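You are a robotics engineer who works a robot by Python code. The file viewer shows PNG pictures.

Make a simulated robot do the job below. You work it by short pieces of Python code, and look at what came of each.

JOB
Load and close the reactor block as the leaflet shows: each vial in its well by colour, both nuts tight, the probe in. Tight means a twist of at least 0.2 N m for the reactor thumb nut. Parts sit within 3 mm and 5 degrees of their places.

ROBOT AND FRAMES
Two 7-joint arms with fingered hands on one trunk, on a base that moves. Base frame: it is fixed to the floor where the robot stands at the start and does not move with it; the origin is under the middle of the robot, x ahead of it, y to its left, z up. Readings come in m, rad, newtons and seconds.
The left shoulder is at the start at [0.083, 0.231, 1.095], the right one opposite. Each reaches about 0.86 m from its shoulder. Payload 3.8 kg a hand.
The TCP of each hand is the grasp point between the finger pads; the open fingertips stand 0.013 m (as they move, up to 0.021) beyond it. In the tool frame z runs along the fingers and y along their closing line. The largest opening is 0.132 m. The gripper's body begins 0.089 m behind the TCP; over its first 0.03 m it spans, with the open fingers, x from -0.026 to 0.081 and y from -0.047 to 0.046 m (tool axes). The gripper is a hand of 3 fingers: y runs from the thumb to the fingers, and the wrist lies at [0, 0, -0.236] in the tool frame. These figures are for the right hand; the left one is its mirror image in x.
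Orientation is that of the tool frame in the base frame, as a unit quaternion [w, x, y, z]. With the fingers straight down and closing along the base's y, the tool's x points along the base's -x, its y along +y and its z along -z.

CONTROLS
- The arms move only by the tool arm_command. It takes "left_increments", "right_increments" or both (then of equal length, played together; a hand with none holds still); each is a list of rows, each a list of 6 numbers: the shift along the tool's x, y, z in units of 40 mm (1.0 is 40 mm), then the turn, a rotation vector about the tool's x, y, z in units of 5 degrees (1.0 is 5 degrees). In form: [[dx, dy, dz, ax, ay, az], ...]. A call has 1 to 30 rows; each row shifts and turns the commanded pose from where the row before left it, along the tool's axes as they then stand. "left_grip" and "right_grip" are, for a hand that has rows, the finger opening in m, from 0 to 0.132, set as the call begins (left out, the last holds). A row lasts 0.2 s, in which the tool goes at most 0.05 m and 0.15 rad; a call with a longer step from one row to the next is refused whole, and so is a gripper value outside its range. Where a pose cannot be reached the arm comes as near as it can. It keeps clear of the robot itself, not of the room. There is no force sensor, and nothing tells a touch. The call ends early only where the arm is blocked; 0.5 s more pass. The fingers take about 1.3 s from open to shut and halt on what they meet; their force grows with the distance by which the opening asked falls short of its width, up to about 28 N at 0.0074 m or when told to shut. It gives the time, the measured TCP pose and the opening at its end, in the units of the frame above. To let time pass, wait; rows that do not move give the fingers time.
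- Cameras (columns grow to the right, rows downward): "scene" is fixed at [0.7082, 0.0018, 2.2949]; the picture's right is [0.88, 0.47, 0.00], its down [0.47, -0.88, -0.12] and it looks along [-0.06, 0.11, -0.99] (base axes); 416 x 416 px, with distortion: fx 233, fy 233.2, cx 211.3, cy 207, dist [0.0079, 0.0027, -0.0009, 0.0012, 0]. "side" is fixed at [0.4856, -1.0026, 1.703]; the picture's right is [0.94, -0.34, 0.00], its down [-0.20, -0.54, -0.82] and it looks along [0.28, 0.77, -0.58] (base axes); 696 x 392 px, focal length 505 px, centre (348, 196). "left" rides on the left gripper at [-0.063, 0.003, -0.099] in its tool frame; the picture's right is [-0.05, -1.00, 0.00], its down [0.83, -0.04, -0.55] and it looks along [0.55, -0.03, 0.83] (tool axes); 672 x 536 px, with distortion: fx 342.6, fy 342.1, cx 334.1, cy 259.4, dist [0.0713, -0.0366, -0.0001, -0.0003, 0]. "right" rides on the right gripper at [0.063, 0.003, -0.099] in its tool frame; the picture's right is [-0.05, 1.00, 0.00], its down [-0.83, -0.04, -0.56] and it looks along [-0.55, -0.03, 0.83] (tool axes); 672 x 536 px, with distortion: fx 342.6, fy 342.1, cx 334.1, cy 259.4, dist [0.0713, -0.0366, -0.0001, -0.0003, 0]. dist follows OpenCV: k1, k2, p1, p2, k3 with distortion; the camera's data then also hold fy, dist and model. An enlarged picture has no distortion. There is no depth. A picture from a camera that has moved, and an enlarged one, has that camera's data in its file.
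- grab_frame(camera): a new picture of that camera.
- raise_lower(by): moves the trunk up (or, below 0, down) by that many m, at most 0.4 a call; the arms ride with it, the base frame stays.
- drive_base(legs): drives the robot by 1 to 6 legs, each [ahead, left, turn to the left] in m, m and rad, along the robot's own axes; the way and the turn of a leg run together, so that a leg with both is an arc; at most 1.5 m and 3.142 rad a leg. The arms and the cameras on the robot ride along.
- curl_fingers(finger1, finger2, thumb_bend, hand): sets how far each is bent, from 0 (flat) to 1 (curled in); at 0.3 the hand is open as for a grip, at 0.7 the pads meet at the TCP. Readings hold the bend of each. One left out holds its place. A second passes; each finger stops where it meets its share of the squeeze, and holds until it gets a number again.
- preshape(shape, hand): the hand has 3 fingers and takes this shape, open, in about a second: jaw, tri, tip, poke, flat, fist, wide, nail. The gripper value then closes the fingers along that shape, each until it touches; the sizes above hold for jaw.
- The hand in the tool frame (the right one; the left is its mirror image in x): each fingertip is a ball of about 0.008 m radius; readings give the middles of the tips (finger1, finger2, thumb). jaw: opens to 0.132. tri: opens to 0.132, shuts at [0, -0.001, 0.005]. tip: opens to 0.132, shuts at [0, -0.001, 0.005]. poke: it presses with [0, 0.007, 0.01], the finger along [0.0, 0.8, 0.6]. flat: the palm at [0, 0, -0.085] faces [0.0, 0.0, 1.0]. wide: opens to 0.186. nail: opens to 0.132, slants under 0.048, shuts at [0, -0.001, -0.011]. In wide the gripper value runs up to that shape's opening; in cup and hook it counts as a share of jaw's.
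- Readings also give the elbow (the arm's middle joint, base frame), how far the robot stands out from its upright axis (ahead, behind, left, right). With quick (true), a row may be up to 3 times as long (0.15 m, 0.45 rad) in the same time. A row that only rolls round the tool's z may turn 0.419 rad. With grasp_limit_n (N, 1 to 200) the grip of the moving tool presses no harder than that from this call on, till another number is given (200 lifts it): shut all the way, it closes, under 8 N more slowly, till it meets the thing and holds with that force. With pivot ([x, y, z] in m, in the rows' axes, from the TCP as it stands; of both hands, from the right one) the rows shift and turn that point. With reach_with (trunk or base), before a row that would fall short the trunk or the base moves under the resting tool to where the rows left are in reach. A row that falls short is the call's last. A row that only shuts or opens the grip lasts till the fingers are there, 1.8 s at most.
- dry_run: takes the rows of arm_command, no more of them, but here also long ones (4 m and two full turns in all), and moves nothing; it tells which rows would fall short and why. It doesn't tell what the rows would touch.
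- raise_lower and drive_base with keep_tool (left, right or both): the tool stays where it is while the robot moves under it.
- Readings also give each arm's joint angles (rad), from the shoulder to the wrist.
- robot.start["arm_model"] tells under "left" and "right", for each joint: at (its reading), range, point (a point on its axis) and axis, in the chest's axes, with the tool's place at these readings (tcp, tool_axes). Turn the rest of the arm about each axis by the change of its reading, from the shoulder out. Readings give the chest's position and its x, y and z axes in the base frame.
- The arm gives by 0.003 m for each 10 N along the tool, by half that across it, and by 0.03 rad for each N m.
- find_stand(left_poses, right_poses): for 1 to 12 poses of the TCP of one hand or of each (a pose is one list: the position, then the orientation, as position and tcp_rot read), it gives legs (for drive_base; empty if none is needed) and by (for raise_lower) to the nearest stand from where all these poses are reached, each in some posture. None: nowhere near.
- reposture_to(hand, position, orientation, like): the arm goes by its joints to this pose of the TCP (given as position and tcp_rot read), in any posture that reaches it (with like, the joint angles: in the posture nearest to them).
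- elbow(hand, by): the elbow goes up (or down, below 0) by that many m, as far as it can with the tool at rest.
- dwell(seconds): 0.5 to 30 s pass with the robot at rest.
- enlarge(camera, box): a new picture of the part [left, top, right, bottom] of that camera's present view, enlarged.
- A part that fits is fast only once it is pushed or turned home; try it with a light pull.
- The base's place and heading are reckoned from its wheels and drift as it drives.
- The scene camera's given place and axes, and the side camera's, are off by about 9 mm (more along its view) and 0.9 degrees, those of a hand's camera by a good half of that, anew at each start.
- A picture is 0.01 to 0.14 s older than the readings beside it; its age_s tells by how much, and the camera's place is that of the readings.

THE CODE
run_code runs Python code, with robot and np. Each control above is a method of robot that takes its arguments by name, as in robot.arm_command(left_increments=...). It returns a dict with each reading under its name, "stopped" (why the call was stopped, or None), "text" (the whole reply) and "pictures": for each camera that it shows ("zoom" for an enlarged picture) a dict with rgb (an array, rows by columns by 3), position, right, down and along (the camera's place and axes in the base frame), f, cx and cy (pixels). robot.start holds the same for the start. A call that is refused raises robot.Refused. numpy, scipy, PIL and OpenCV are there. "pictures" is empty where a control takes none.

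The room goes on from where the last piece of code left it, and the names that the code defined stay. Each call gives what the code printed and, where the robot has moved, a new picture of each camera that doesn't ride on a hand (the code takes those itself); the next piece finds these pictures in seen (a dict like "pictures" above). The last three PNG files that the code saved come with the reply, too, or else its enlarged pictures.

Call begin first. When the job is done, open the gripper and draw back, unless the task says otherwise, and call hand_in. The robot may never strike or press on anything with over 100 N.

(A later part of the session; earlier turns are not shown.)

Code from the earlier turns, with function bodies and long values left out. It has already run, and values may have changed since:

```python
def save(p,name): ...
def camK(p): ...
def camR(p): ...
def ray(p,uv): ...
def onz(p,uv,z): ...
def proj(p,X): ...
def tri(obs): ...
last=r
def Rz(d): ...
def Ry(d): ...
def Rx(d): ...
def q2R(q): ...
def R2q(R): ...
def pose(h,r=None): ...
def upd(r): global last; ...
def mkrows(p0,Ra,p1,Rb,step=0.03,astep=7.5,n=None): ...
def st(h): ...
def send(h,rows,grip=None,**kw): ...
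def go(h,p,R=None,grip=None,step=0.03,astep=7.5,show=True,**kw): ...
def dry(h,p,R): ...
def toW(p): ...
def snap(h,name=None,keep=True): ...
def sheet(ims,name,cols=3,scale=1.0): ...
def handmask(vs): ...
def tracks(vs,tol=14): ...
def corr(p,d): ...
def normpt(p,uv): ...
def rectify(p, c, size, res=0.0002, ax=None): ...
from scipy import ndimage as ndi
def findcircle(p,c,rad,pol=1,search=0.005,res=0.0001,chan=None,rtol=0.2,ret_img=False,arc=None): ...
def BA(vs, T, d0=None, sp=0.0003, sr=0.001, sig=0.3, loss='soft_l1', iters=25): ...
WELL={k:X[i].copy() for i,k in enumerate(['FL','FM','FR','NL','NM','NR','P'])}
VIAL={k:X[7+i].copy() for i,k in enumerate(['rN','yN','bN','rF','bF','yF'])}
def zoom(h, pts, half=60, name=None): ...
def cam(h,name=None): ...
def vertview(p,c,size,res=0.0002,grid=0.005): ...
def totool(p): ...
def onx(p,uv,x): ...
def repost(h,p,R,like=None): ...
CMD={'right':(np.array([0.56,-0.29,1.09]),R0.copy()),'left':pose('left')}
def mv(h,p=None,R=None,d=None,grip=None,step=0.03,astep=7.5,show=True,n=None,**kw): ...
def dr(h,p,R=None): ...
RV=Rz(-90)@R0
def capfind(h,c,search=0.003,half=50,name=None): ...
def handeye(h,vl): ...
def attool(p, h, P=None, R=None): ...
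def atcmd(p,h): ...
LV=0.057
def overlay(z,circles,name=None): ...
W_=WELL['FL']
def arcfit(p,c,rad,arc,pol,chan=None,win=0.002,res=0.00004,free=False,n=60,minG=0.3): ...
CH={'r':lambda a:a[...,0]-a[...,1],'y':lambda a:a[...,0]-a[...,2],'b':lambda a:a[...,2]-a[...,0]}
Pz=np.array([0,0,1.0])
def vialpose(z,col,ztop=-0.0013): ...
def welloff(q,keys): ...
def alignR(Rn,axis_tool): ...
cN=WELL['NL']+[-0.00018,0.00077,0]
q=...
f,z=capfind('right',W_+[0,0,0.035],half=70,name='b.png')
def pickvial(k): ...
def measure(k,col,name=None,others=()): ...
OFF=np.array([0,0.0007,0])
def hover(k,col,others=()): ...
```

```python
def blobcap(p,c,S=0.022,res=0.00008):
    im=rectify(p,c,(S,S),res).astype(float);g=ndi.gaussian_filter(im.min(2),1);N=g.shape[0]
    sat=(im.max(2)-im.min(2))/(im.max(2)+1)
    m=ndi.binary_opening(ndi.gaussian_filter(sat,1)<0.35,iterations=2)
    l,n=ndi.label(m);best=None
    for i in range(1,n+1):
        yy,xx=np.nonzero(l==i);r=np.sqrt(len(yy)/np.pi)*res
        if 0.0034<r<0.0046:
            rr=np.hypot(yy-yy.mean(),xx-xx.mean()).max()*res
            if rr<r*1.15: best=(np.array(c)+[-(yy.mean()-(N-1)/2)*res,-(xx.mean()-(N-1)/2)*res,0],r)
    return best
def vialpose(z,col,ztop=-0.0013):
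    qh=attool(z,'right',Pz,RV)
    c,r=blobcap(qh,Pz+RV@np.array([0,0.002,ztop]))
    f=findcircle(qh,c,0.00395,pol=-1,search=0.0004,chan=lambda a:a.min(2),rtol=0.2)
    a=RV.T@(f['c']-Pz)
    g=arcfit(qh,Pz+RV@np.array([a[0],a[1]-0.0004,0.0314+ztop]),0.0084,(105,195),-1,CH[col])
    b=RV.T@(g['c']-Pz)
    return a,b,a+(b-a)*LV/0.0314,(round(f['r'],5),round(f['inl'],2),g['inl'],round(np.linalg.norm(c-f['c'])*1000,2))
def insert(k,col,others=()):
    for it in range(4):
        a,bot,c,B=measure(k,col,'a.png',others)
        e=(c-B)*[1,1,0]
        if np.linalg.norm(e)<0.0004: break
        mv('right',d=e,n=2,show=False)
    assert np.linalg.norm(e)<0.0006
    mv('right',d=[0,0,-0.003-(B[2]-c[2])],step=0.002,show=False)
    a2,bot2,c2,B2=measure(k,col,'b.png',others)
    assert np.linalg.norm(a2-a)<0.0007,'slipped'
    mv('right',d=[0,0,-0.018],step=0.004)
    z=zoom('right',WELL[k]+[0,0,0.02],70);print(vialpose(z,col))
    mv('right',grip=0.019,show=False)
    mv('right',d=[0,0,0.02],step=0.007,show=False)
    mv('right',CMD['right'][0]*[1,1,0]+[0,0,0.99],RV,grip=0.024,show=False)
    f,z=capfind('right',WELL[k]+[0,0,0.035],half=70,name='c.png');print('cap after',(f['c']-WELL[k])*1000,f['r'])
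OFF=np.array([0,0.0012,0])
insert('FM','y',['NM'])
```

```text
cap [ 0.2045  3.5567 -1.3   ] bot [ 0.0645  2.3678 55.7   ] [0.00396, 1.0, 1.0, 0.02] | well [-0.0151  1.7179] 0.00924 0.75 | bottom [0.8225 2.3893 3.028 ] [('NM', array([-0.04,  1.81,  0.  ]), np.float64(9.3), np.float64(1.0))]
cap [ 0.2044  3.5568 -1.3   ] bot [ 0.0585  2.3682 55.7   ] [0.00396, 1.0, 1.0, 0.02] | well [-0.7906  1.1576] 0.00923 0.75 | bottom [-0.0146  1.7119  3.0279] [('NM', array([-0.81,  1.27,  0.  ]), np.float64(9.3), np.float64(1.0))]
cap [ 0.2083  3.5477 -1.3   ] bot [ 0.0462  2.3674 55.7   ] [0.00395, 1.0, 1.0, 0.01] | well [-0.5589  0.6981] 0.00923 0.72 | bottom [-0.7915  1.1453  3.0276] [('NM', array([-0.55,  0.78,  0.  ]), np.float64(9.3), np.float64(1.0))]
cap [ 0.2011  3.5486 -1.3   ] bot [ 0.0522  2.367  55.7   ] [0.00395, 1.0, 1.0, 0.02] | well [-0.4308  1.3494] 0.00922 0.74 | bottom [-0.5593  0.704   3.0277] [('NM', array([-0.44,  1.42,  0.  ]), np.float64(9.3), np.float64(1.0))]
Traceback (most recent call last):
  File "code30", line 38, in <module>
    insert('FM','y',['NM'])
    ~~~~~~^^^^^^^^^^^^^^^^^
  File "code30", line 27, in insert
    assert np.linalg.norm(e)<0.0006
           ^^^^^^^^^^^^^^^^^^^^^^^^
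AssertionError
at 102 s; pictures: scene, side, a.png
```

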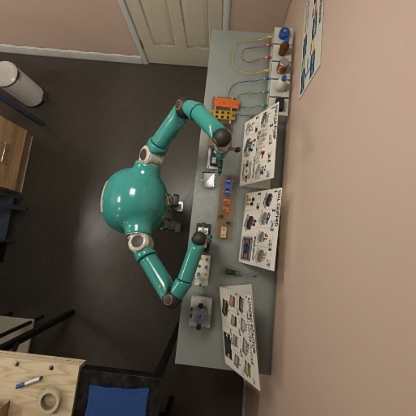

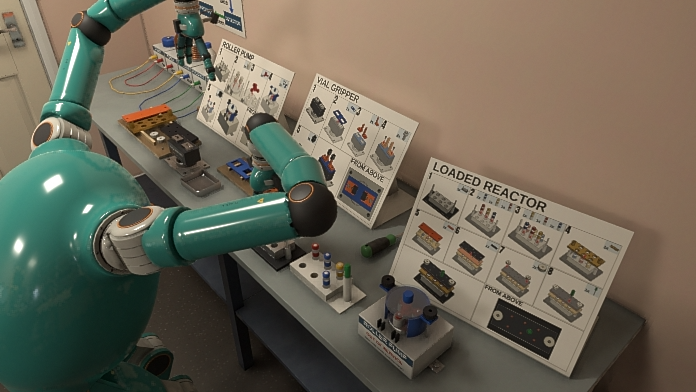

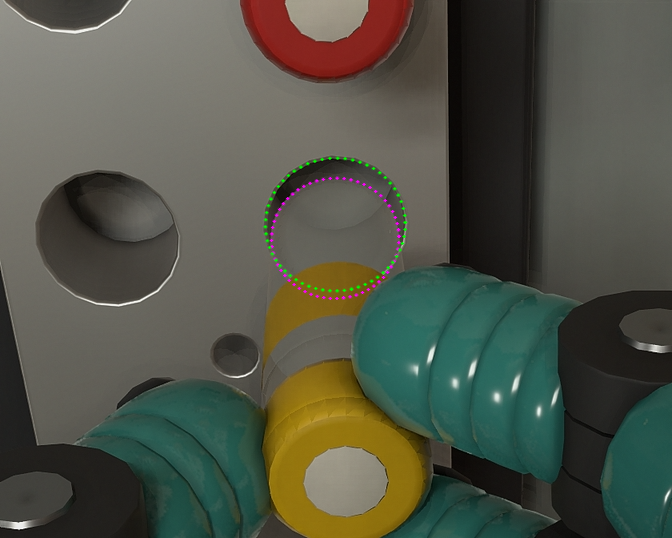

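```python
def insert(k,col,others=()):
    for it in range(8):
        a,bot,c,B=measure(k,col,'a.png',others)
        e=(c-B)*[1,1,0]
        if np.linalg.norm(e)<0.0005: break
        mv('right',d=e*0.6,n=2,show=False)
    assert np.linalg.norm(e)<0.0006
    mv('right',d=[0,0,-0.003-(B[2]-c[2])],step=0.002,show=False)
    a2,bot2,c2,B2=measure(k,col,'b.png',others)
    assert np.linalg.norm(a2-a)<0.0007,'slipped'
    mv('right',d=[0,0,-0.018],step=0.004)
    z=zoom('right',WELL[k]+[0,0,0.02],70);print(vialpose(z,col))
    mv('right',grip=0.019,show=False)
    mv('right',d=[0,0,0.02],step=0.007,show=False)
    mv('right',CMD['right'][0]*[1,1,0]+[0,0,0.99],RV,grip=0.024,show=False)
    f,z=capfind('right',WELL[k]+[0,0,0.035],half=70,name='c.png');print('cap after',(f['c']-WELL[k])*1000,f['r'])
insert('FM','y',['NM'])
```

```text
cap [ 0.2027  3.5495 -1.3   ] bot [ 0.0511  2.3732 55.7   ] [0.00395, 1.0, 1.0, 0.01] | well [-0.3043  1.9667] 0.00922 0.72 | bottom [-0.4246  1.3484  3.0279] [('NM', array([-0.31,  2.01,  0.  ]), np.float64(9.3), np.float64(1.0))]
cap [ 0.2087  3.5478 -1.3   ] bot [ 0.0491  2.3678 55.7   ] [0.00396, 1.0, 1.0, 0.02] | well [-0.1553  1.1957] 0.00925 0.75 | bottom [-0.3578  1.7175  3.0277] [('NM', array([-0.15,  1.25,  0.  ]), np.float64(9.31), np.float64(1.0))]
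cap [ 0.21   3.548 -1.3  ] bot [ 0.0498  2.3744 55.7   ] [0.00395, 1.0, 1.0, 0.01] | well [-0.0366  0.9383] 0.00925 0.71 | bottom [-0.2297  1.4051  3.0279] [('NM', array([-0.03,  0.98,  0.  ]), np.float64(9.3), np.float64(0.99))]
cap [ 0.2065  3.5527 -1.3   ] bot [ 0.0529  2.3687 55.7   ] [0.00395, 1.0, 1.0, 0.01] | well [-0.0206  1.7777] 0.00924 0.72 | bottom [-0.1195  1.1281  3.0278] [('NM', array([-0.03,  1.85,  0.  ]), np.float64(9.31), np.float64(1.0))]
cap [ 0.1989  3.5543 -1.3   ] bot [ 0.0606  2.3801 55.7   ] [0.00395, 1.0, 1.0, 0.01] | well [0.0601 2.1324] 0.00925 0.74 | bottom [-0.0489  1.5256  3.0283] [('NM', array([0.04, 2.17, 0.  ]), np.float64(9.3), np.float64(0.99))]
cap [ 0.2162  3.5638 -1.3   ] bot [ 0.0188  2.3502 55.7   ] [0.00396, 1.0, 1.0, 0.01] | well [-0.7446  1.1834] 0.00927 0.75 | bottom [-0.0133  1.8479  3.0265] [('NM', array([-0.81,  1.3 ,  0.  ]), np.float64(9.31), np.float64(1.0))]
cap [ 0.2702  3.6231 -1.3   ] bot [-0.1371  2.2252 55.7   ] [0.00396, 1.0, 1.0, 0.01] | well [-0.1737  0.9307] 0.00923 0.74 | bottom [-0.5769  1.2933  3.0194] [('NM', array([-0.19,  0.99,  0.  ]), np.float64(9.31), np.float64(1.0))]
cap [ 0.2762  3.6238 -1.3   ] bot [-0.1496  2.2176 55.7   ] [0.00396, 1.0, 1.0, 0.01] | well [0.0154 0.749 ] 0.00924 0.74 | bottom [-0.3426  1.0633  3.0189] [('NM', array([0.01, 0.83, 0.  ]), np.float64(9.31), np.float64(1.0))]
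cap [ 0.2688  3.6219 -1.3   ] bot [-0.1414  2.2198 55.7   ] [0.00396, 1.0, 1.0, 0.01] | well [-0.9537  1.3108] 0.00933 0.67 | bottom [-0.3404  1.0715 -2.9998] [('NM', array([-1.06,  1.24,  0.  ]), np.float64(9.34), np.float64(1.0))]
r cmd [ 0.5853 -0.2738  0.9312] err mm [0.5 0.7 0.2] deg [0.1  0.17 0.09] w 0.0077 
(array([ 0.0003,  0.0036, -0.0013]), array([0.    , 0.0029, 0.0301]), array([-0.0001,  0.0022,  0.0557]), (np.float64(0.00396), np.float64(1.0), np.float64(1.0), np.float64(0.01)))
cap after [ 1.3221  0.6907 35.    ] 0.0039260322101620495
at 111 s; pictures: scene, side, a.png, b.png, c.png
```

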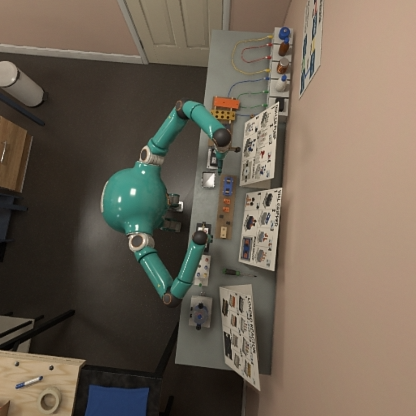

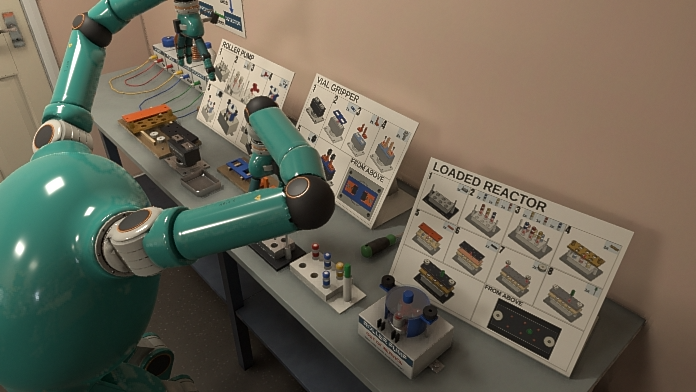

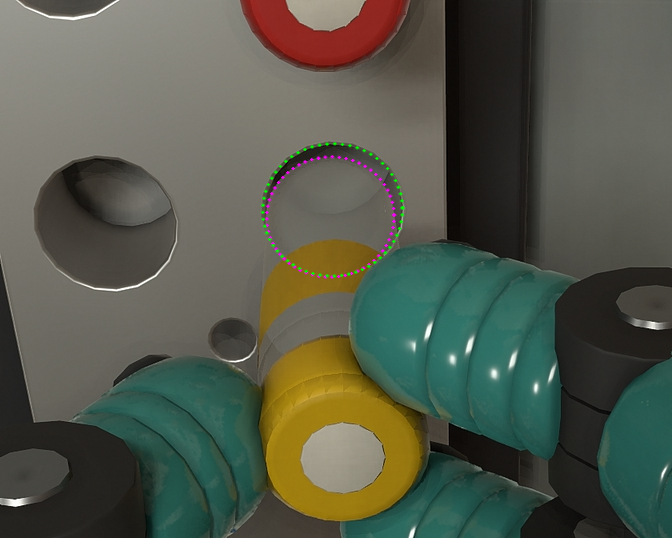

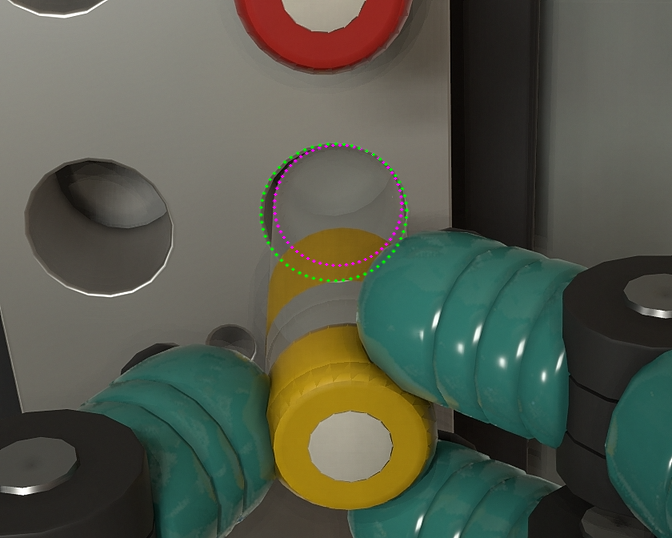

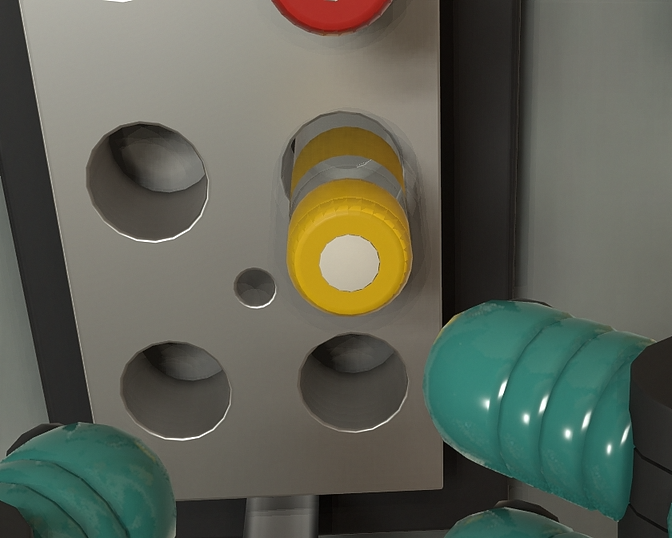

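```python
def insert(k,col,others=()):
    cs=[WELL[k]+OFF]
    for it in range(6):
        a,bot,c,B=measure(k,col,'a.png',others);cs.append(c)
        e=(c-B)*[1,1,0];em=(np.mean(cs,0)-B)*[1,1,0]
        if np.linalg.norm(e)<0.00065 and np.linalg.norm(em)<0.0004: break
        mv('right',d=em,n=2,show=False)
    assert np.linalg.norm(e)<0.0008
    mv('right',d=[0,0,-0.003-(B[2]-c[2])],step=0.002,show=False)
    a2,bot2,c2,B2=measure(k,col,'b.png',others)
    assert np.linalg.norm(a2-a)<0.0007,'slipped'
    mv('right',d=[0,0,-0.018],step=0.004)
    z=zoom('right',WELL[k]+[0,0,0.02],70);print(vialpose(z,col))
    mv('right',grip=0.019,show=False)
    mv('right',d=[0,0,0.02],step=0.007,show=False)
    mv('right',CMD['right'][0]*[1,1,0]+[0,0,0.99],RV,grip=0.024,show=False)
    f,z=capfind('right',WELL[k]+[0,0,0.035],half=70,name='c.png');print('cap after',(f['c']-WELL[k])*1000,f['r'])
def pickvial(k):
    V=VIAL[k];P_=CMD['right'][0]
    mv('right',[P_[0],P_[1],max(P_[2],0.99)],RV,show=False)
    mv('right',[V[0]-0.0022,V[1]+0.0012,0.99],RV,grip=0.024,show=False)
    mv('right',[V[0]-0.0022,V[1]+0.0012,0.945],step=0.02,show=False)
    def capt():
        z=zoom('right',V,50);q=atcmd(z,'right');c,r=blobcap(q,V);t=RV.T@(c-CMD['right'][0]);print('cap in tool',t*1000,r);return t
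    t=capt();assert np.hypot(t[0],t[1]-0.0022)<0.003
    mv('right',CMD['right'][0]*[1,1,0]+[0,0,0.9241]+0.6*RV@np.array([t[0],t[1]-0.0022,0]),step=0.008,show=False)
    t=capt()
    if np.hypot(t[0],t[1]-0.0022)>0.001: mv('right',d=0.6*RV@np.array([t[0],t[1]-0.0022,0]),show=False)
    mv('right',grip=0.0,grasp_limit_n=8);assert 0.006<last['right_grip_width']<0.011
    t=capt()
    mv('right',d=[0,0,0.03],step=0.006,show=False)
    mv('right',d=[0,0,0.072],step=0.025)
OFF=np.array([-0.0002,0.0013,0])
pickvial('bN')
m=hover('FR','b',['NR'])
insert('FR','b',['NR'])
```

```text
cap in tool [ 0.6486  1.1348 19.6098] 0.003934792607492748
cap in tool [ 0.5563  1.8396 -1.2902] 0.003960851975826512
r cmd [ 0.572  -0.488   0.9241] err mm [ 0.2 -1.  -0. ] deg [ 0.25  0.03 -0.17] w 0.0076 
cap in tool [ 0.6649  2.6317 -1.2902] 0.003999240661068701
r cmd [ 0.572  -0.488   1.0261] err mm [ 0.7 -0.6  1.5] deg [ 0.25  0.03 -0.17] w 0.0076 
Traceback (most recent call last):
  File "code32", line 36, in <module>
    m=hover('FR','b',['NR'])
  File "code29", line 32, in hover
    a,bot,c,B=measure(k,col,'a.png',others)
              ~~~~~~~^^^^^^^^^^^^^^^^^^^^^^
  File "code29", line 20, in measure
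    a,b,bot,info=vialpose(z,col)
                 ~~~~~~~~^^^^^^^
  File "code30", line 15, in vialpose
    c,r=blobcap(qh,Pz+RV@np.array([0,0.002,ztop]))
    ^^^
TypeError: cannot unpack non-iterable NoneType object
at 123 s; pictures: scene, side, 248_zoom.png, 251_zoom.png, 258_zoom.png
```

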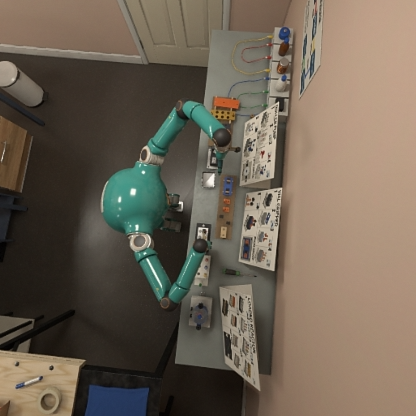

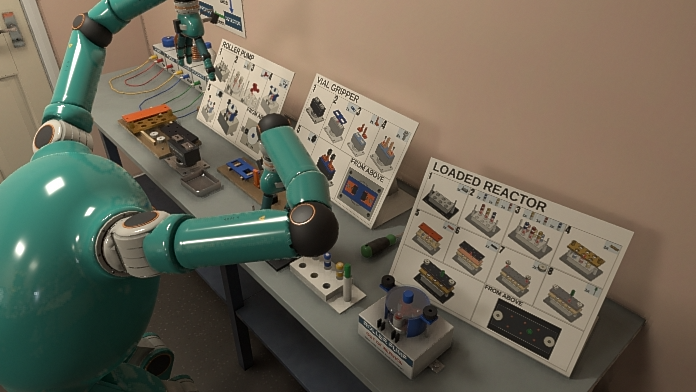

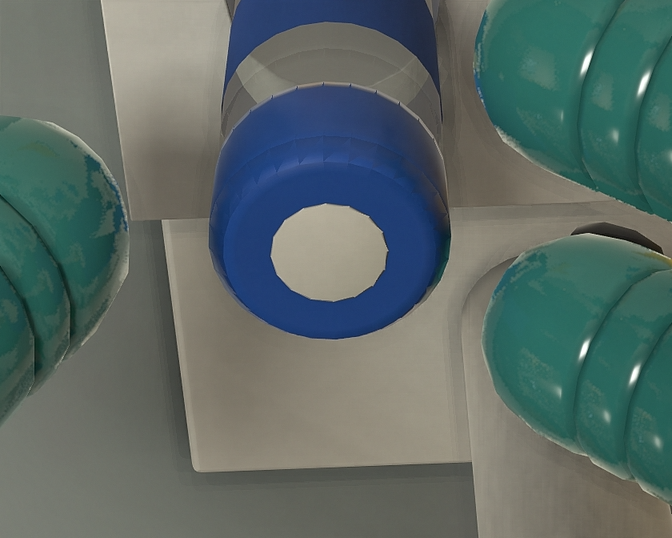

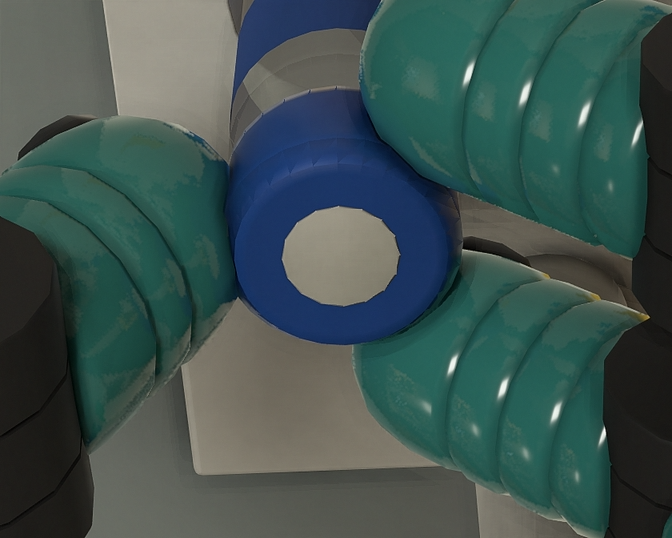

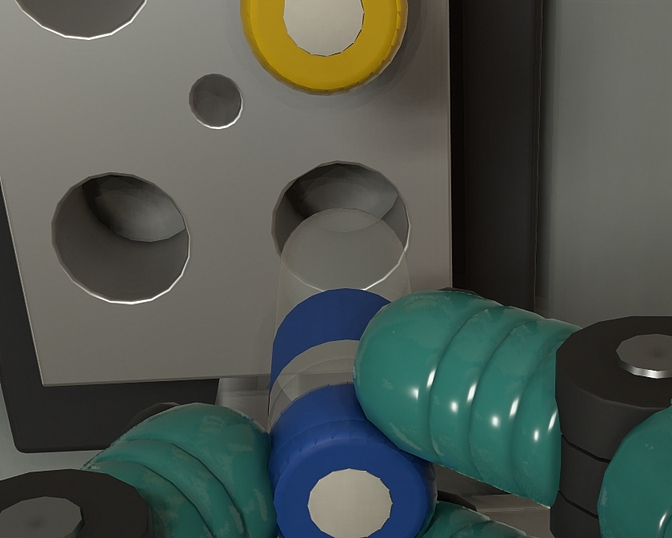

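```python
def measure(k,col,name=None,others=()):
    W_=WELL[k];P_,R_=CMD['right']
    z=zoom('right',P_+R_@np.array([0,0.002,0.03]),70);q=atcmd(z,'right')
    a,b,bot,info=vialpose(z,col)
    f=findcircle(q,W_+OFF,0.0093,search=0.002,rtol=0.08)
    B=P_+R_@bot
    print('cap',a[:2]*1000,'bot',bot[:2]*1000,[float(x) for x in info],'| well',(f['c']-W_)[:2]*1000,round(f['r'],5),round(f['inl'],2),'| bottom',(B-W_)*1000,[o[1][:2] for o in welloff(q,others)])
    if name: overlay(q,[(B,0.0083,(255,0,255)),(f['c'],f['r'],(0,255,0))],name)
    return a,bot,f['c'],B
a,bot,c,B=measure('FR','b','a.png',['NR'])
Rn=alignR(RV,bot-a)
mv('right',(c+WELL['FR']+OFF)/2+[0,0,0.003]-Rn@bot,Rn,n=2)
insert('FR','b',['NR'])
```

```text
cap [0.6791 2.8978] bot [-0.3063  2.0138] [0.00397, 1.0, 1.0, 0.01] | well [0.1483 2.3003] 0.00918 0.89 | bottom [0.6138 0.4937 9.3   ] [array([0.27, 2.27])]
r cmd [ 0.5868 -0.3089  0.9553] err mm [-0.3 -0.5  1. ] deg [ 0.03  0.19 -0.07] w 0.0059 
cap [0.6861 2.9152] bot [-0.3037  2.0273] [0.00398, 1.0, 1.0, 0.01] | well [0.3008 1.6007] 0.00924 0.67 | bottom [-0.0124  1.8027  3.0003] [array([0.33, 1.72])]
cap [0.7082 2.8934] bot [-0.5292  2.0655] [0.00398, 1.0, 1.0, 0.02] | well [-0.4277  1.1431] 0.00932 0.62 | bottom [ 0.0259  1.5773 -3.0033] [array([-0.53,  1.09])]
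r cmd [ 0.5868 -0.3089  0.9313] err mm [ 1.5 -0.6 -0.3] deg [ 0.03  0.19 -0.07] w 0.0059 
(array([ 0.0006,  0.0029, -0.0013]), array([0.0001, 0.0025, 0.0301]), array([-0.0004,  0.0021,  0.0557]), (np.float64(0.00398), np.float64(1.0), np.float64(1.0), np.float64(0.01)))
cap after [ 0.7618  1.4031 35.    ] 0.003964149667033581
at 129 s; pictures: scene, side, a.png, b.png, c.png
```

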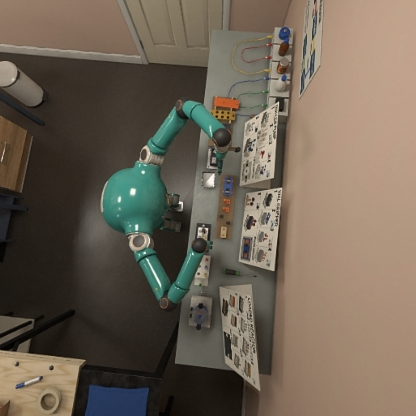

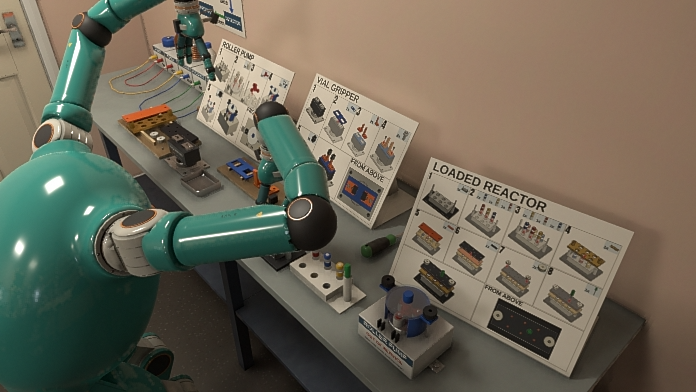

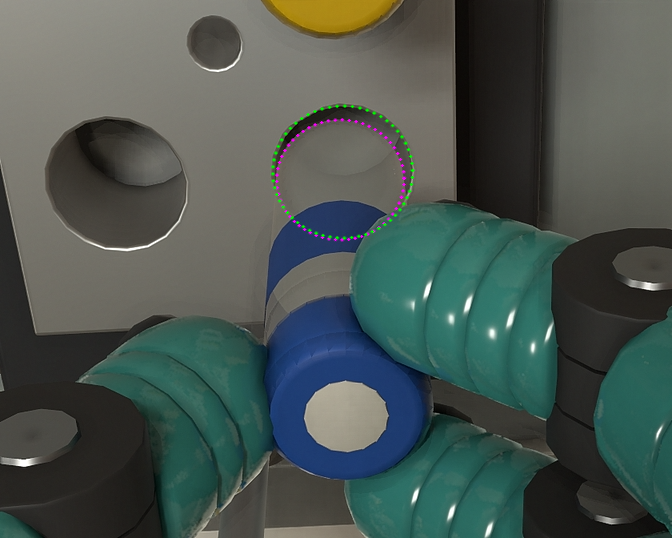

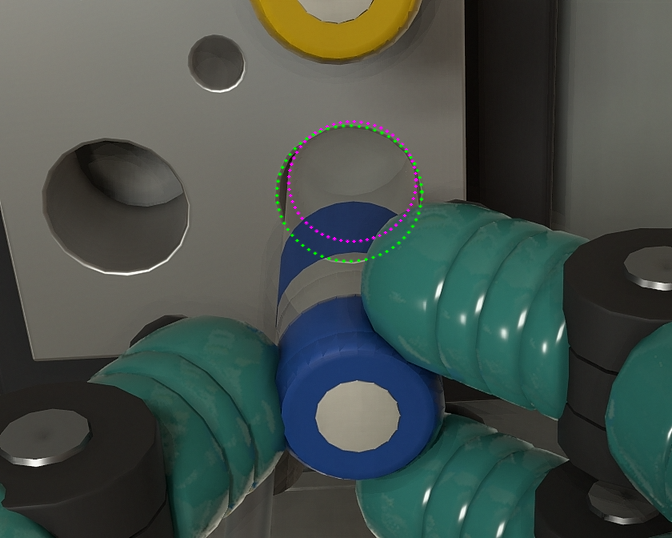

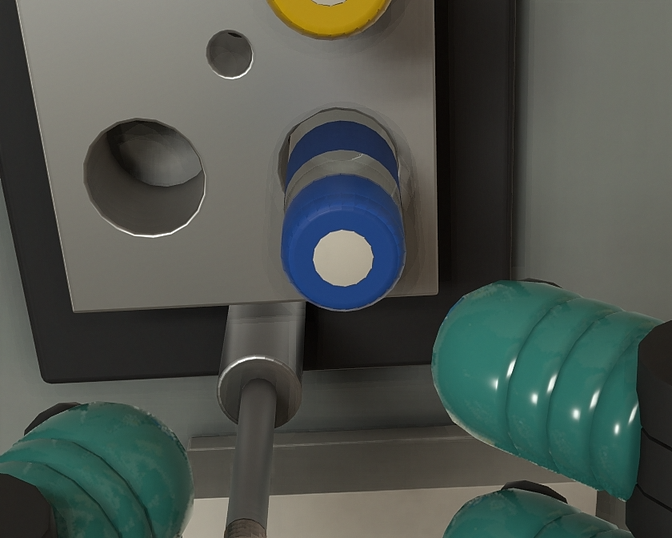

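```python
mv('right',[0.60,-0.42,1.0])
for g in (0.006,0.016,0.006,0.014,0.024):
    mv('right',grip=g,show=False);a=(last['right_grip_width'],last['right_fingertips']);mv('right',n=2,show=False);print(g,a,last['right_grip_width'],last['right_fingertips'])
```

```text
r cmd [ 0.6  -0.42  1.  ] err mm [-0.8  0.3  1.1] deg [ 0.06 -0.1  -0.01] w 0.022 
0.006 (0.0057, [[0.0123, 0.0112, 0.005], [-0.0119, 0.0113, 0.0058], [-0.0004, -0.0116, 0.005]]) 0.0051 [[0.0123, 0.0112, 0.005], [-0.0119, 0.0113, 0.0058], [-0.0004, -0.0116, 0.005]]
0.016 (0.0141, [[0.0112, 0.016, 0.0058], [-0.0124, 0.0156, 0.0052], [0.0004, -0.017, 0.0037]]) 0.0141 [[0.0112, 0.016, 0.0058], [-0.0119, 0.0164, 0.0058], [0.0004, -0.017, 0.0037]]
0.006 (0.007, [[0.012, 0.0103, 0.0051], [-0.0125, 0.0104, 0.0054], [-0.0002, -0.0112, 0.0043]]) 0.0052 [[0.0112, 0.011, 0.0057], [-0.0125, 0.0104, 0.0054], [-0.0005, -0.0118, 0.0037]]
0.014 (0.0121, [[0.012, 0.0138, 0.0059], [-0.0121, 0.0153, 0.005], [0.0001, -0.0159, 0.0047]]) 0.0126 [[0.0122, 0.0151, 0.0057], [-0.0121, 0.0153, 0.005], [0.0001, -0.0159, 0.0047]]
0.024 (0.0223, [[0.012, 0.0194, 0.0059], [-0.0124, 0.0209, 0.005], [-0.0003, -0.0212, 0.0049]]) 0.0223 [[0.0123, 0.02, 0.0057], [-0.0124, 0.0209, 0.005], [-0.0003, -0.0212, 0.0049]]
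at 138 s; pictures: scene, side
```

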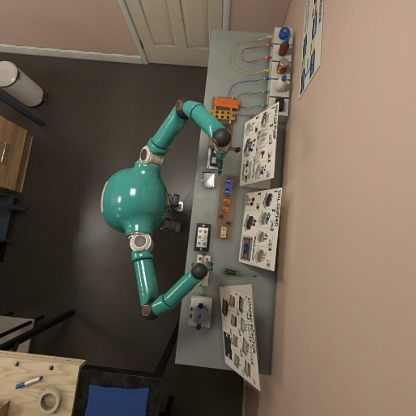

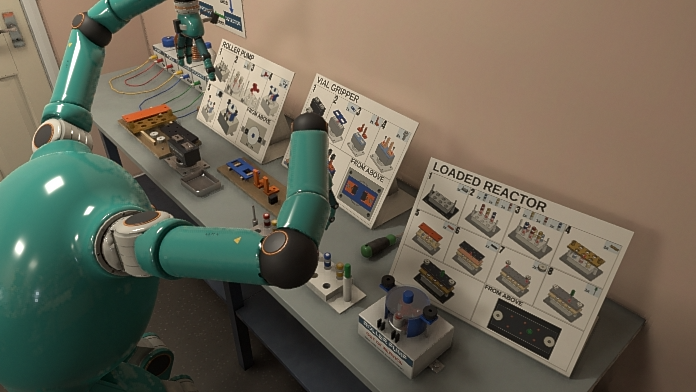

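```python
def hover(k,col,others=()):
    W_=WELL[k]
    mv('right',[W_[0]-0.002,W_[1]+0.0014,1.026],RV,show=False)
    mv('right',[W_[0]-0.002,W_[1]+0.0014,W_[2]+LV+0.008],step=0.02,show=False)
    mv('right',n=2,show=False)
    a,bot,c,B=measure(k,col,'a.png',others)
    Rn=alignR(RV,bot-a)
    mv('right',(c+W_+OFF)/2+[0,0,0.003]-Rn@bot,Rn,n=2)
def insert(k,col,others=()):
    cs=[WELL[k]+OFF]
    for it in range(6):
        a,bot,c,B=measure(k,col,'a.png',others);cs.append(c)
        e=(c-B)*[1,1,0];em=(np.mean(cs,0)-B)*[1,1,0]
        if np.linalg.norm(e)<0.00065 and np.linalg.norm(em)<0.0004: break
        mv('right',d=em,n=2,show=False)
    assert np.linalg.norm(e)<0.0008
    mv('right',d=[-0.0003,0,-0.003-(B[2]-c[2])],step=0.002,show=False)
    a2,bot2,c2,B2=measure(k,col,None,others)
    assert np.linalg.norm(a2-a)<0.0007,'slipped'
    mv('right',d=[-0.0003,0,-0.0165],step=0.004)
    z=zoom('right',WELL[k]+[0,0,0.02],70);print(vialpose(z,col))
    mv('right',grip=0.015,show=False);mv('right',n=1,show=False)
    z=zoom('right',WELL[k]+[0.01,0,0.03],70,'b.png')
    mv('right',d=[0,0,0.02],step=0.005,show=False)
    mv('right',CMD['right'][0]*[1,1,0]+[0,0,0.99],RV,grip=0.024,show=False)
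    f,z=capfind('right',WELL[k]+[0,0,0.035],half=80,name='c.png');print('cap after',(f['c']-WELL[k])*1000,f['r'])
OFF=np.array([0,0.0013,0])
pickvial('bF');hover('NL','b');insert('NL','b')
```

```text
cap in tool [ 1.2063  1.2594 19.5376] 0.003935827943021123
cap in tool [ 0.6864  2.0306 -1.3624] 0.003927278262245224
r cmd [ 0.6123 -0.4436  0.9241] err mm [ 1.3 -0.8 -0.2] deg [ 0.06 -0.1  -0.01] w 0.007 
cap in tool [-0.0081  2.7142 -1.3624] 0.003951583198748577
r cmd [ 0.6123 -0.4436  1.0261] err mm [-0.1 -0.9  0.9] deg [ 0.06 -0.1  -0.08] w 0.0066 
cap [-0.0694  2.6212] bot [-0.0125  0.7356] [0.00392, 1.0, 1.0, 0.02] | well [-0.0708  0.9556] 0.00932 0.64 | bottom [-1.2644  1.3875  9.3   ] []
r cmd [ 0.5568 -0.2366  0.955 ] err mm [ 1.4 -0.1 -0.4] deg [ 0.09 -0.01 -0.07] w 0.0062 
cap [-0.0712  2.6257] bot [0.0053 0.7317] [0.00392, 1.0, 1.0, 0.02] | well [0.2705 0.5972] 0.00936 0.67 | bottom [-0.0393  1.1455  2.9999] []
cap [-0.0758  2.6239] bot [0.0086 0.7178] [0.00392, 1.0, 1.0, 0.02] | well [-0.2194  1.0991] 0.0093 0.65 | bottom [-0.3532  1.1489 -3.0005] []
r cmd [ 0.5562 -0.2366  0.9325] err mm [ 0.8 -1.7  1. ] deg [ 0.19  0.05 -0.07] w 0.0062 
(array([-0.0001,  0.0026, -0.0013]), array([-0.    ,  0.0018,  0.0301]), array([0.0001, 0.0012, 0.0557]), (np.float64(0.00392), np.float64(1.0), np.float64(1.0), np.float64(0.01)))
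cap after [ 1.948  -1.4863 35.    ] 0.0039982712680869765
at 155 s; pictures: scene, side, a.png, b.png, c.png
```

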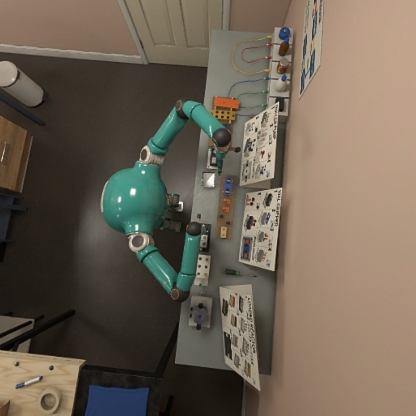

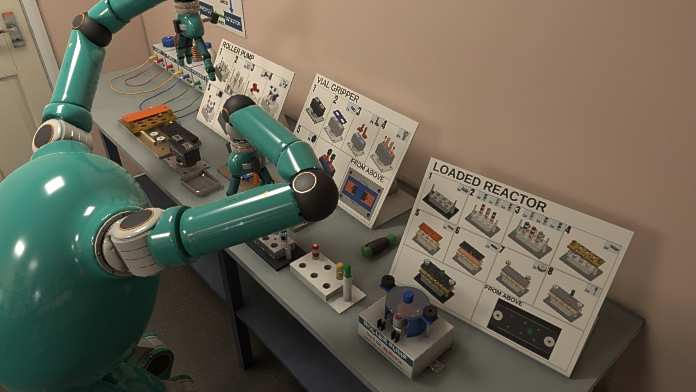

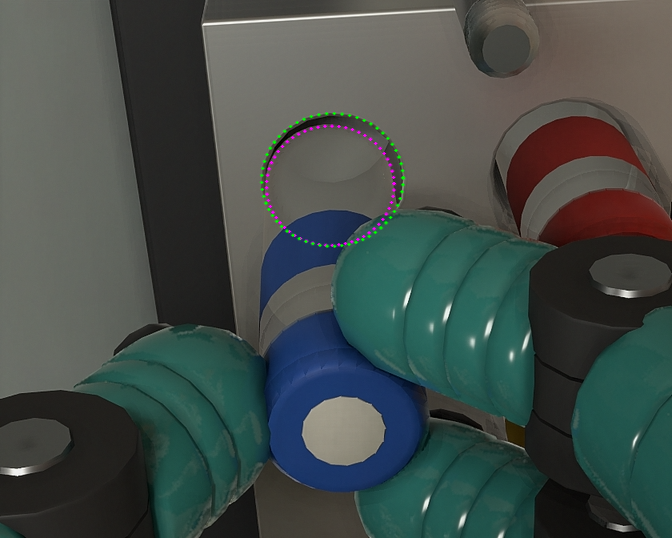

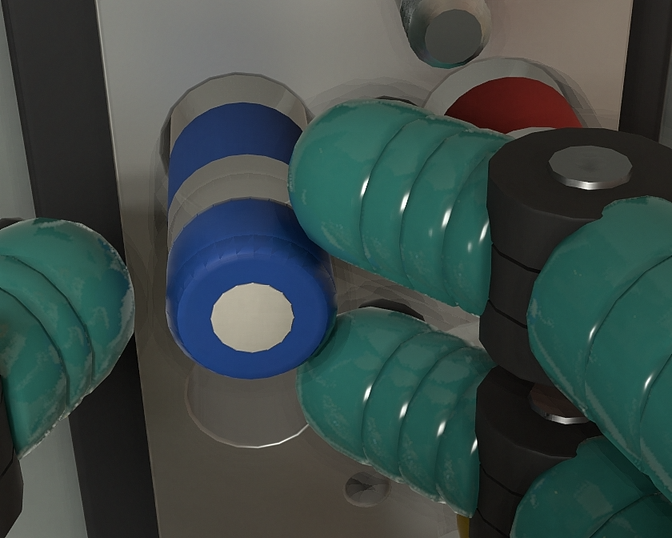

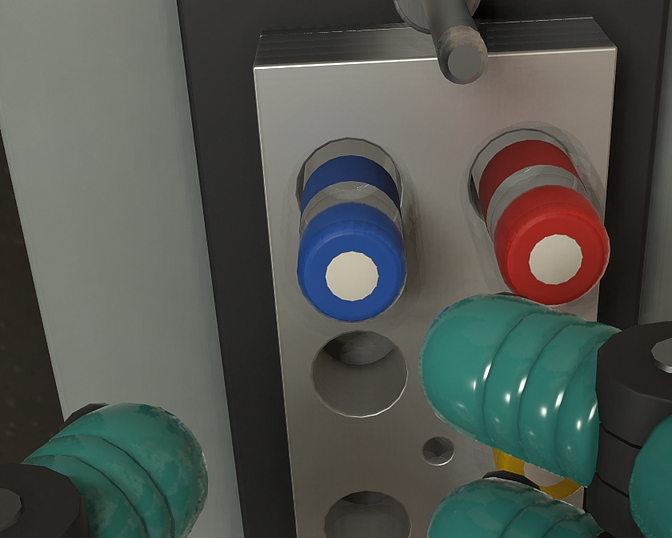

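```python
def capsurvey(keys,poses):
    obs={k:[] for k in keys};obs['P']=[];zs=[]
    for p,R in poses:
        mv('right',p,R,show=False)
        z=zoom('right',[0.5746,-0.274,0.92],110);zs.append(z)
        for k in keys:
            b=blobcap(z,WELL[k]+[0,0,0.035])
            if b: obs[k].append((z,proj(z,b[0])))
    for k in keys:
        if len(obs[k])>1:
            X,e=tri(obs[k]);print(k,((X-WELL[k])*1000).round(2),np.round(np.array(e)*1000,2))
    return zs
zs=capsurvey(['FL','FM','FR','NL'],[([0.565,-0.26,1.0],RV),([0.575,-0.17,1.0],RV),([0.575,-0.33,1.0],RV)])
sheet(zs,'a.png',3,0.7)
```

```text
FM [ 0.53  2.06 38.82] [0.92 0.92]
FR [ 0.35  2.73 38.69] [0.94 0.94]
NL [ 1.23  2.8  41.38] [0.25 0.25]
at 159 s; pictures: scene, side, a.png
```

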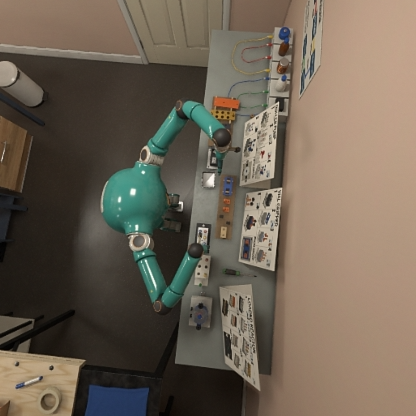

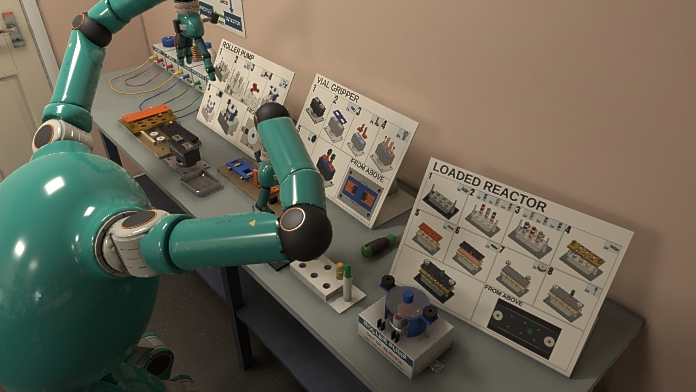

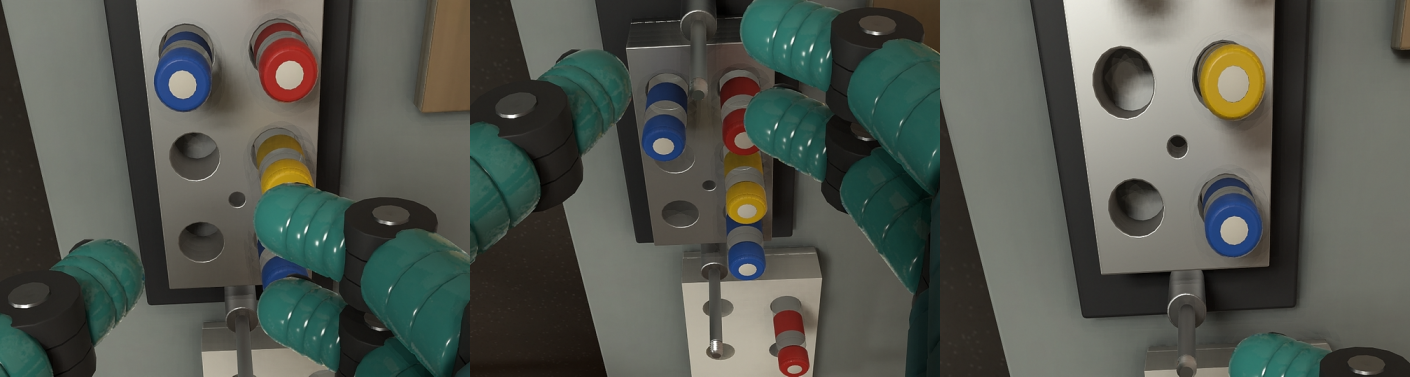

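```python
mv('right',[0.575,-0.30,1.01],grip=0.11,show=False)
mv('right',[0.565,-0.12,1.0],show=False)
mv('right',[0.565,-0.12,0.97])
z=zoom('right',[0.5746,-0.25,0.915],45,'a.png')
sheet([vertview(z,WELL[k]+[0,0,0.018],(0.03,0.06),0.0001) for k in('NL','FL')],'b.png',2)
mv('right',[0.565,-0.12,1.0],show=False)
```

```text
r cmd [ 0.565 -0.12   0.97 ] err mm [ 0.5 -0.   0.4] deg [-0.13 -0.22 -0.17] w 0.1073
at 163 s; pictures: scene, side, a.png, b.png
```

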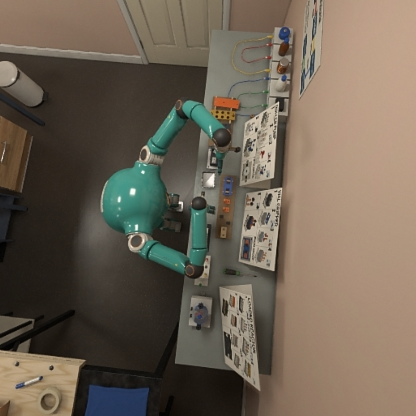

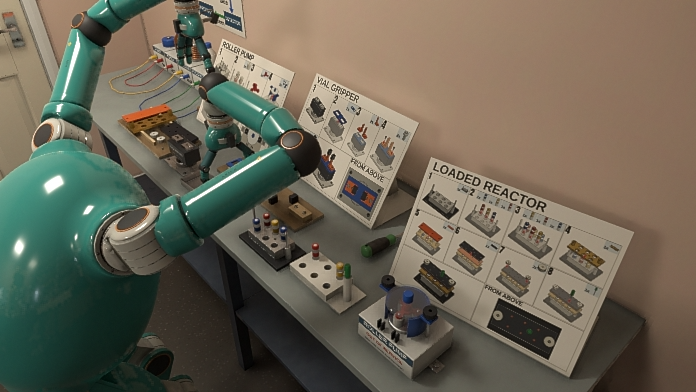

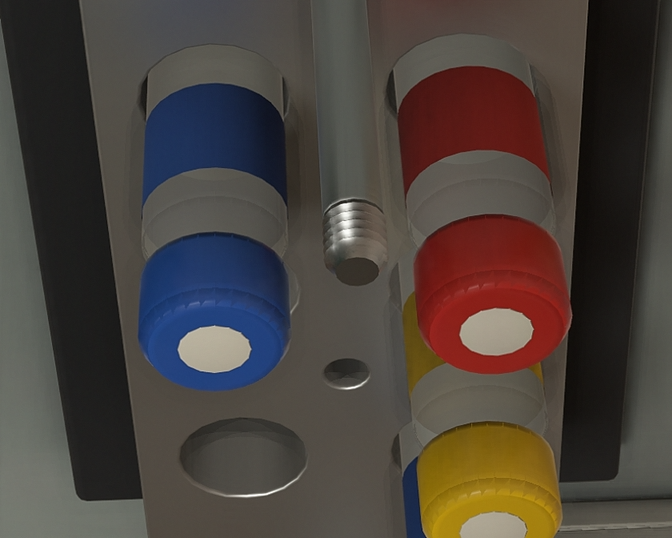

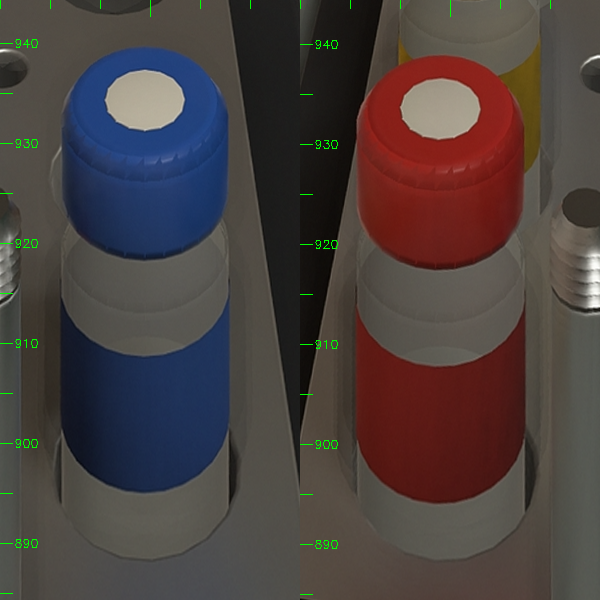

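```python
mv('right',[0.58,-0.30,1.01],grip=0.024,show=False)
pickvial('rF');hover('NM','r');insert('NM','r')
```

```text
cap in tool [ 0.2094  1.2822 19.6481] 0.0039054309818881013
cap in tool [ 0.9025  2.3033 -1.2519] 0.0038913215310002777
r cmd [ 0.6125 -0.4001  0.9241] err mm [ 1.  -1.1  0.2] deg [-0.13 -0.22 -0.17] w 0.0075 
cap in tool [ 0.7611  3.5821 -1.2519] 0.003918969849898495
r cmd [ 0.6125 -0.4001  1.0261] err mm [ 0.3 -1.1  0.9] deg [ 0.03 -0.25 -0.17] w 0.0059 
cap [1.0879 3.321 ] bot [-1.2338  2.4456] [0.00397, 1.0, 1.0, 0.01] | well [0.0277 2.1712] 0.00931 0.78 | bottom [0.4456 0.1662 9.3   ] []
r cmd [ 0.5562 -0.2733  0.9551] err mm [-0.1 -0.6  1.1] deg [ 0.15  0.06 -0.07] w 0.0059 
cap [1.082  3.3199] bot [-1.2957  2.4413] [0.00397, 1.0, 1.0, 0.01] | well [0.3736 1.3324] 0.00927 0.64 | bottom [0.0095 1.6738 2.9974] []
cap [0.8807 3.3927] bot [-0.7446  2.723 ] [0.00396, 1.0, 1.0, 0.01] | well [0.4443 1.7145] 0.00933 0.67 | bottom [-0.009   2.2244 -2.9733] []
r cmd [ 0.5556 -0.2733  0.9326] err mm [-0.8 -1.   1. ] deg [ 0.09  0.16 -0.07] w 0.007 
(array([ 0.0007,  0.0034, -0.0013]), array([-0.0002,  0.0032,  0.0301]), array([-0.0009,  0.003 ,  0.0557]), (np.float64(0.00397), np.float64(1.0), np.float64(1.0), np.float64(0.01)))
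cap after [ 0.8077  1.1631 35.    ] 0.003964266017640714
at 183 s; pictures: scene, side, a.png, b.png, c.png
```

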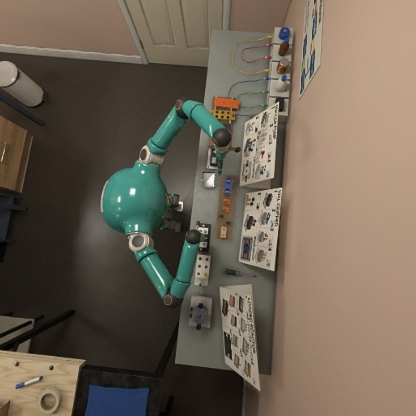

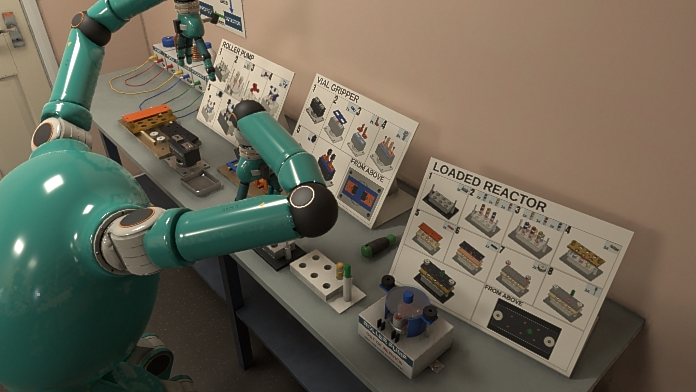

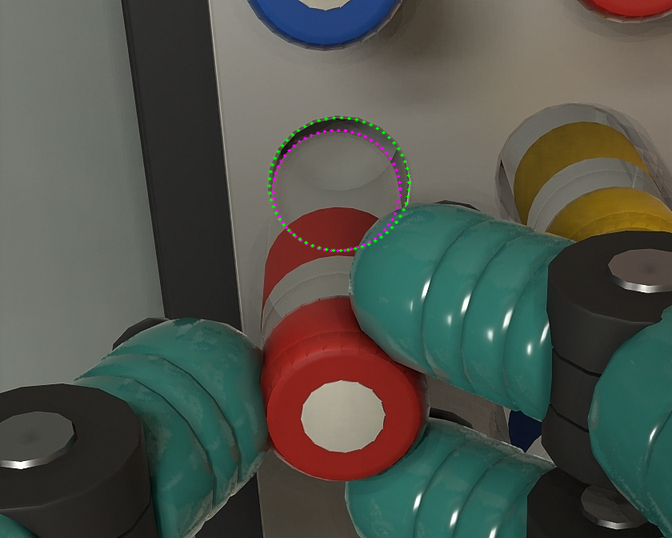

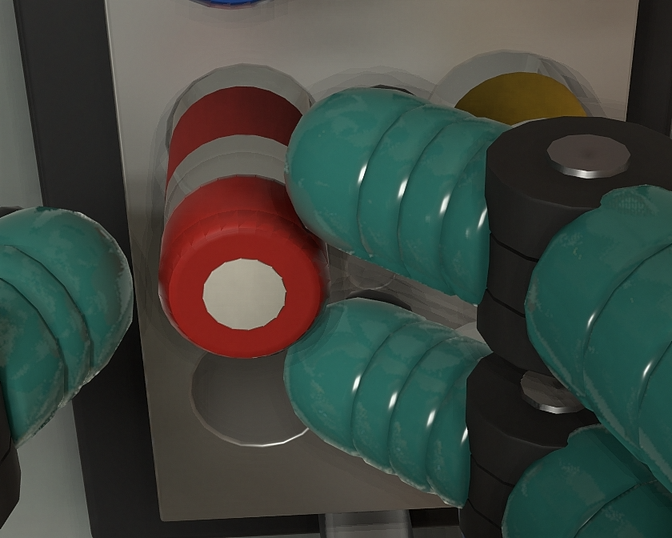

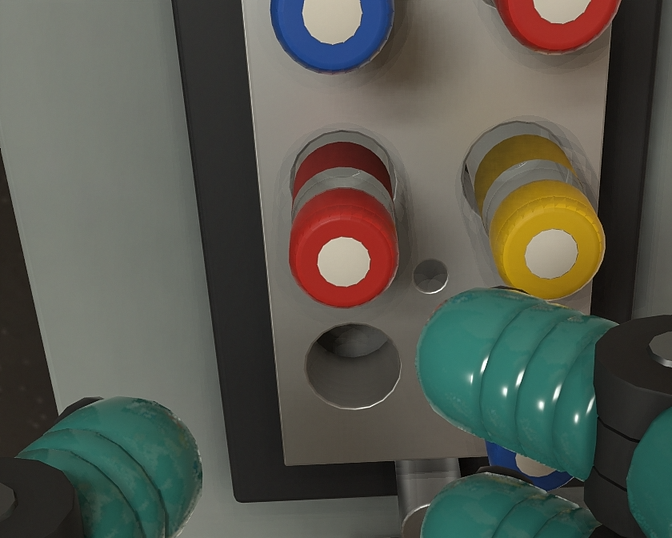

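```python
mv('right',d=[0,0,0.015],show=False)
pickvial('yF');hover('NR','y');insert('NR','y')
```

```text
cap in tool [ 0.5385  1.8619 19.5223] 0.0038671646456598318
cap in tool [ 0.9789  2.8271 -1.3777] 0.0038587268019323277
r cmd [ 0.6129 -0.4876  0.9241] err mm [-0.1  0.6  0.7] deg [ 0.03 -0.25 -0.17] w 0.0078 
cap in tool [-0.1381  2.5652 -1.3777] 0.0038941998245613546
r cmd [ 0.6129 -0.4876  1.0261] err mm [ 0.2 -1.2  1. ] deg [ 0.13 -0.19 -0.17] w 0.0074 
cap [-0.1277  2.7311] bot [-1.077   0.6274] [0.00393, 1.0, 1.0, 0.02] | well [0.4573 0.8716] 0.00926 0.72 | bottom [-1.3726  0.323   9.3   ] []
r cmd [ 0.5572 -0.3088  0.9552] err mm [ 0.1 -0.5 -0.5] deg [ 0.04  0.02 -0.07] w 0.0072 
cap [-0.1377  2.746 ] bot [-1.1123  0.5996] [0.00393, 1.0, 1.0, 0.02] | well [0.6797 1.2172] 0.00924 0.64 | bottom [0.2009 1.0505 2.9984] []
cap [-0.123   2.5558] bot [-1.4736  0.7971] [0.00394, 1.0, 1.0, 0.01] | well [0.0823 1.2518] 0.00932 0.65 | bottom [ 0.0983  0.6892 -2.9987] []
r cmd [ 0.5566 -0.3088  0.9327] err mm [-0.1 -1.3 -0. ] deg [-0.15 -0.11 -0.08] w 0.0074 
(array([-0.0001,  0.0025, -0.0013]), array([-0.0009,  0.0018,  0.0301]), array([-0.0016,  0.0012,  0.0557]), (np.float64(0.00395), np.float64(1.0), np.float64(1.0), np.float64(0.02)))
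cap after [-0.8913  1.027  35.    ] 0.003866464515799715
at 203 s; pictures: scene, side, a.png, b.png, c.png
```

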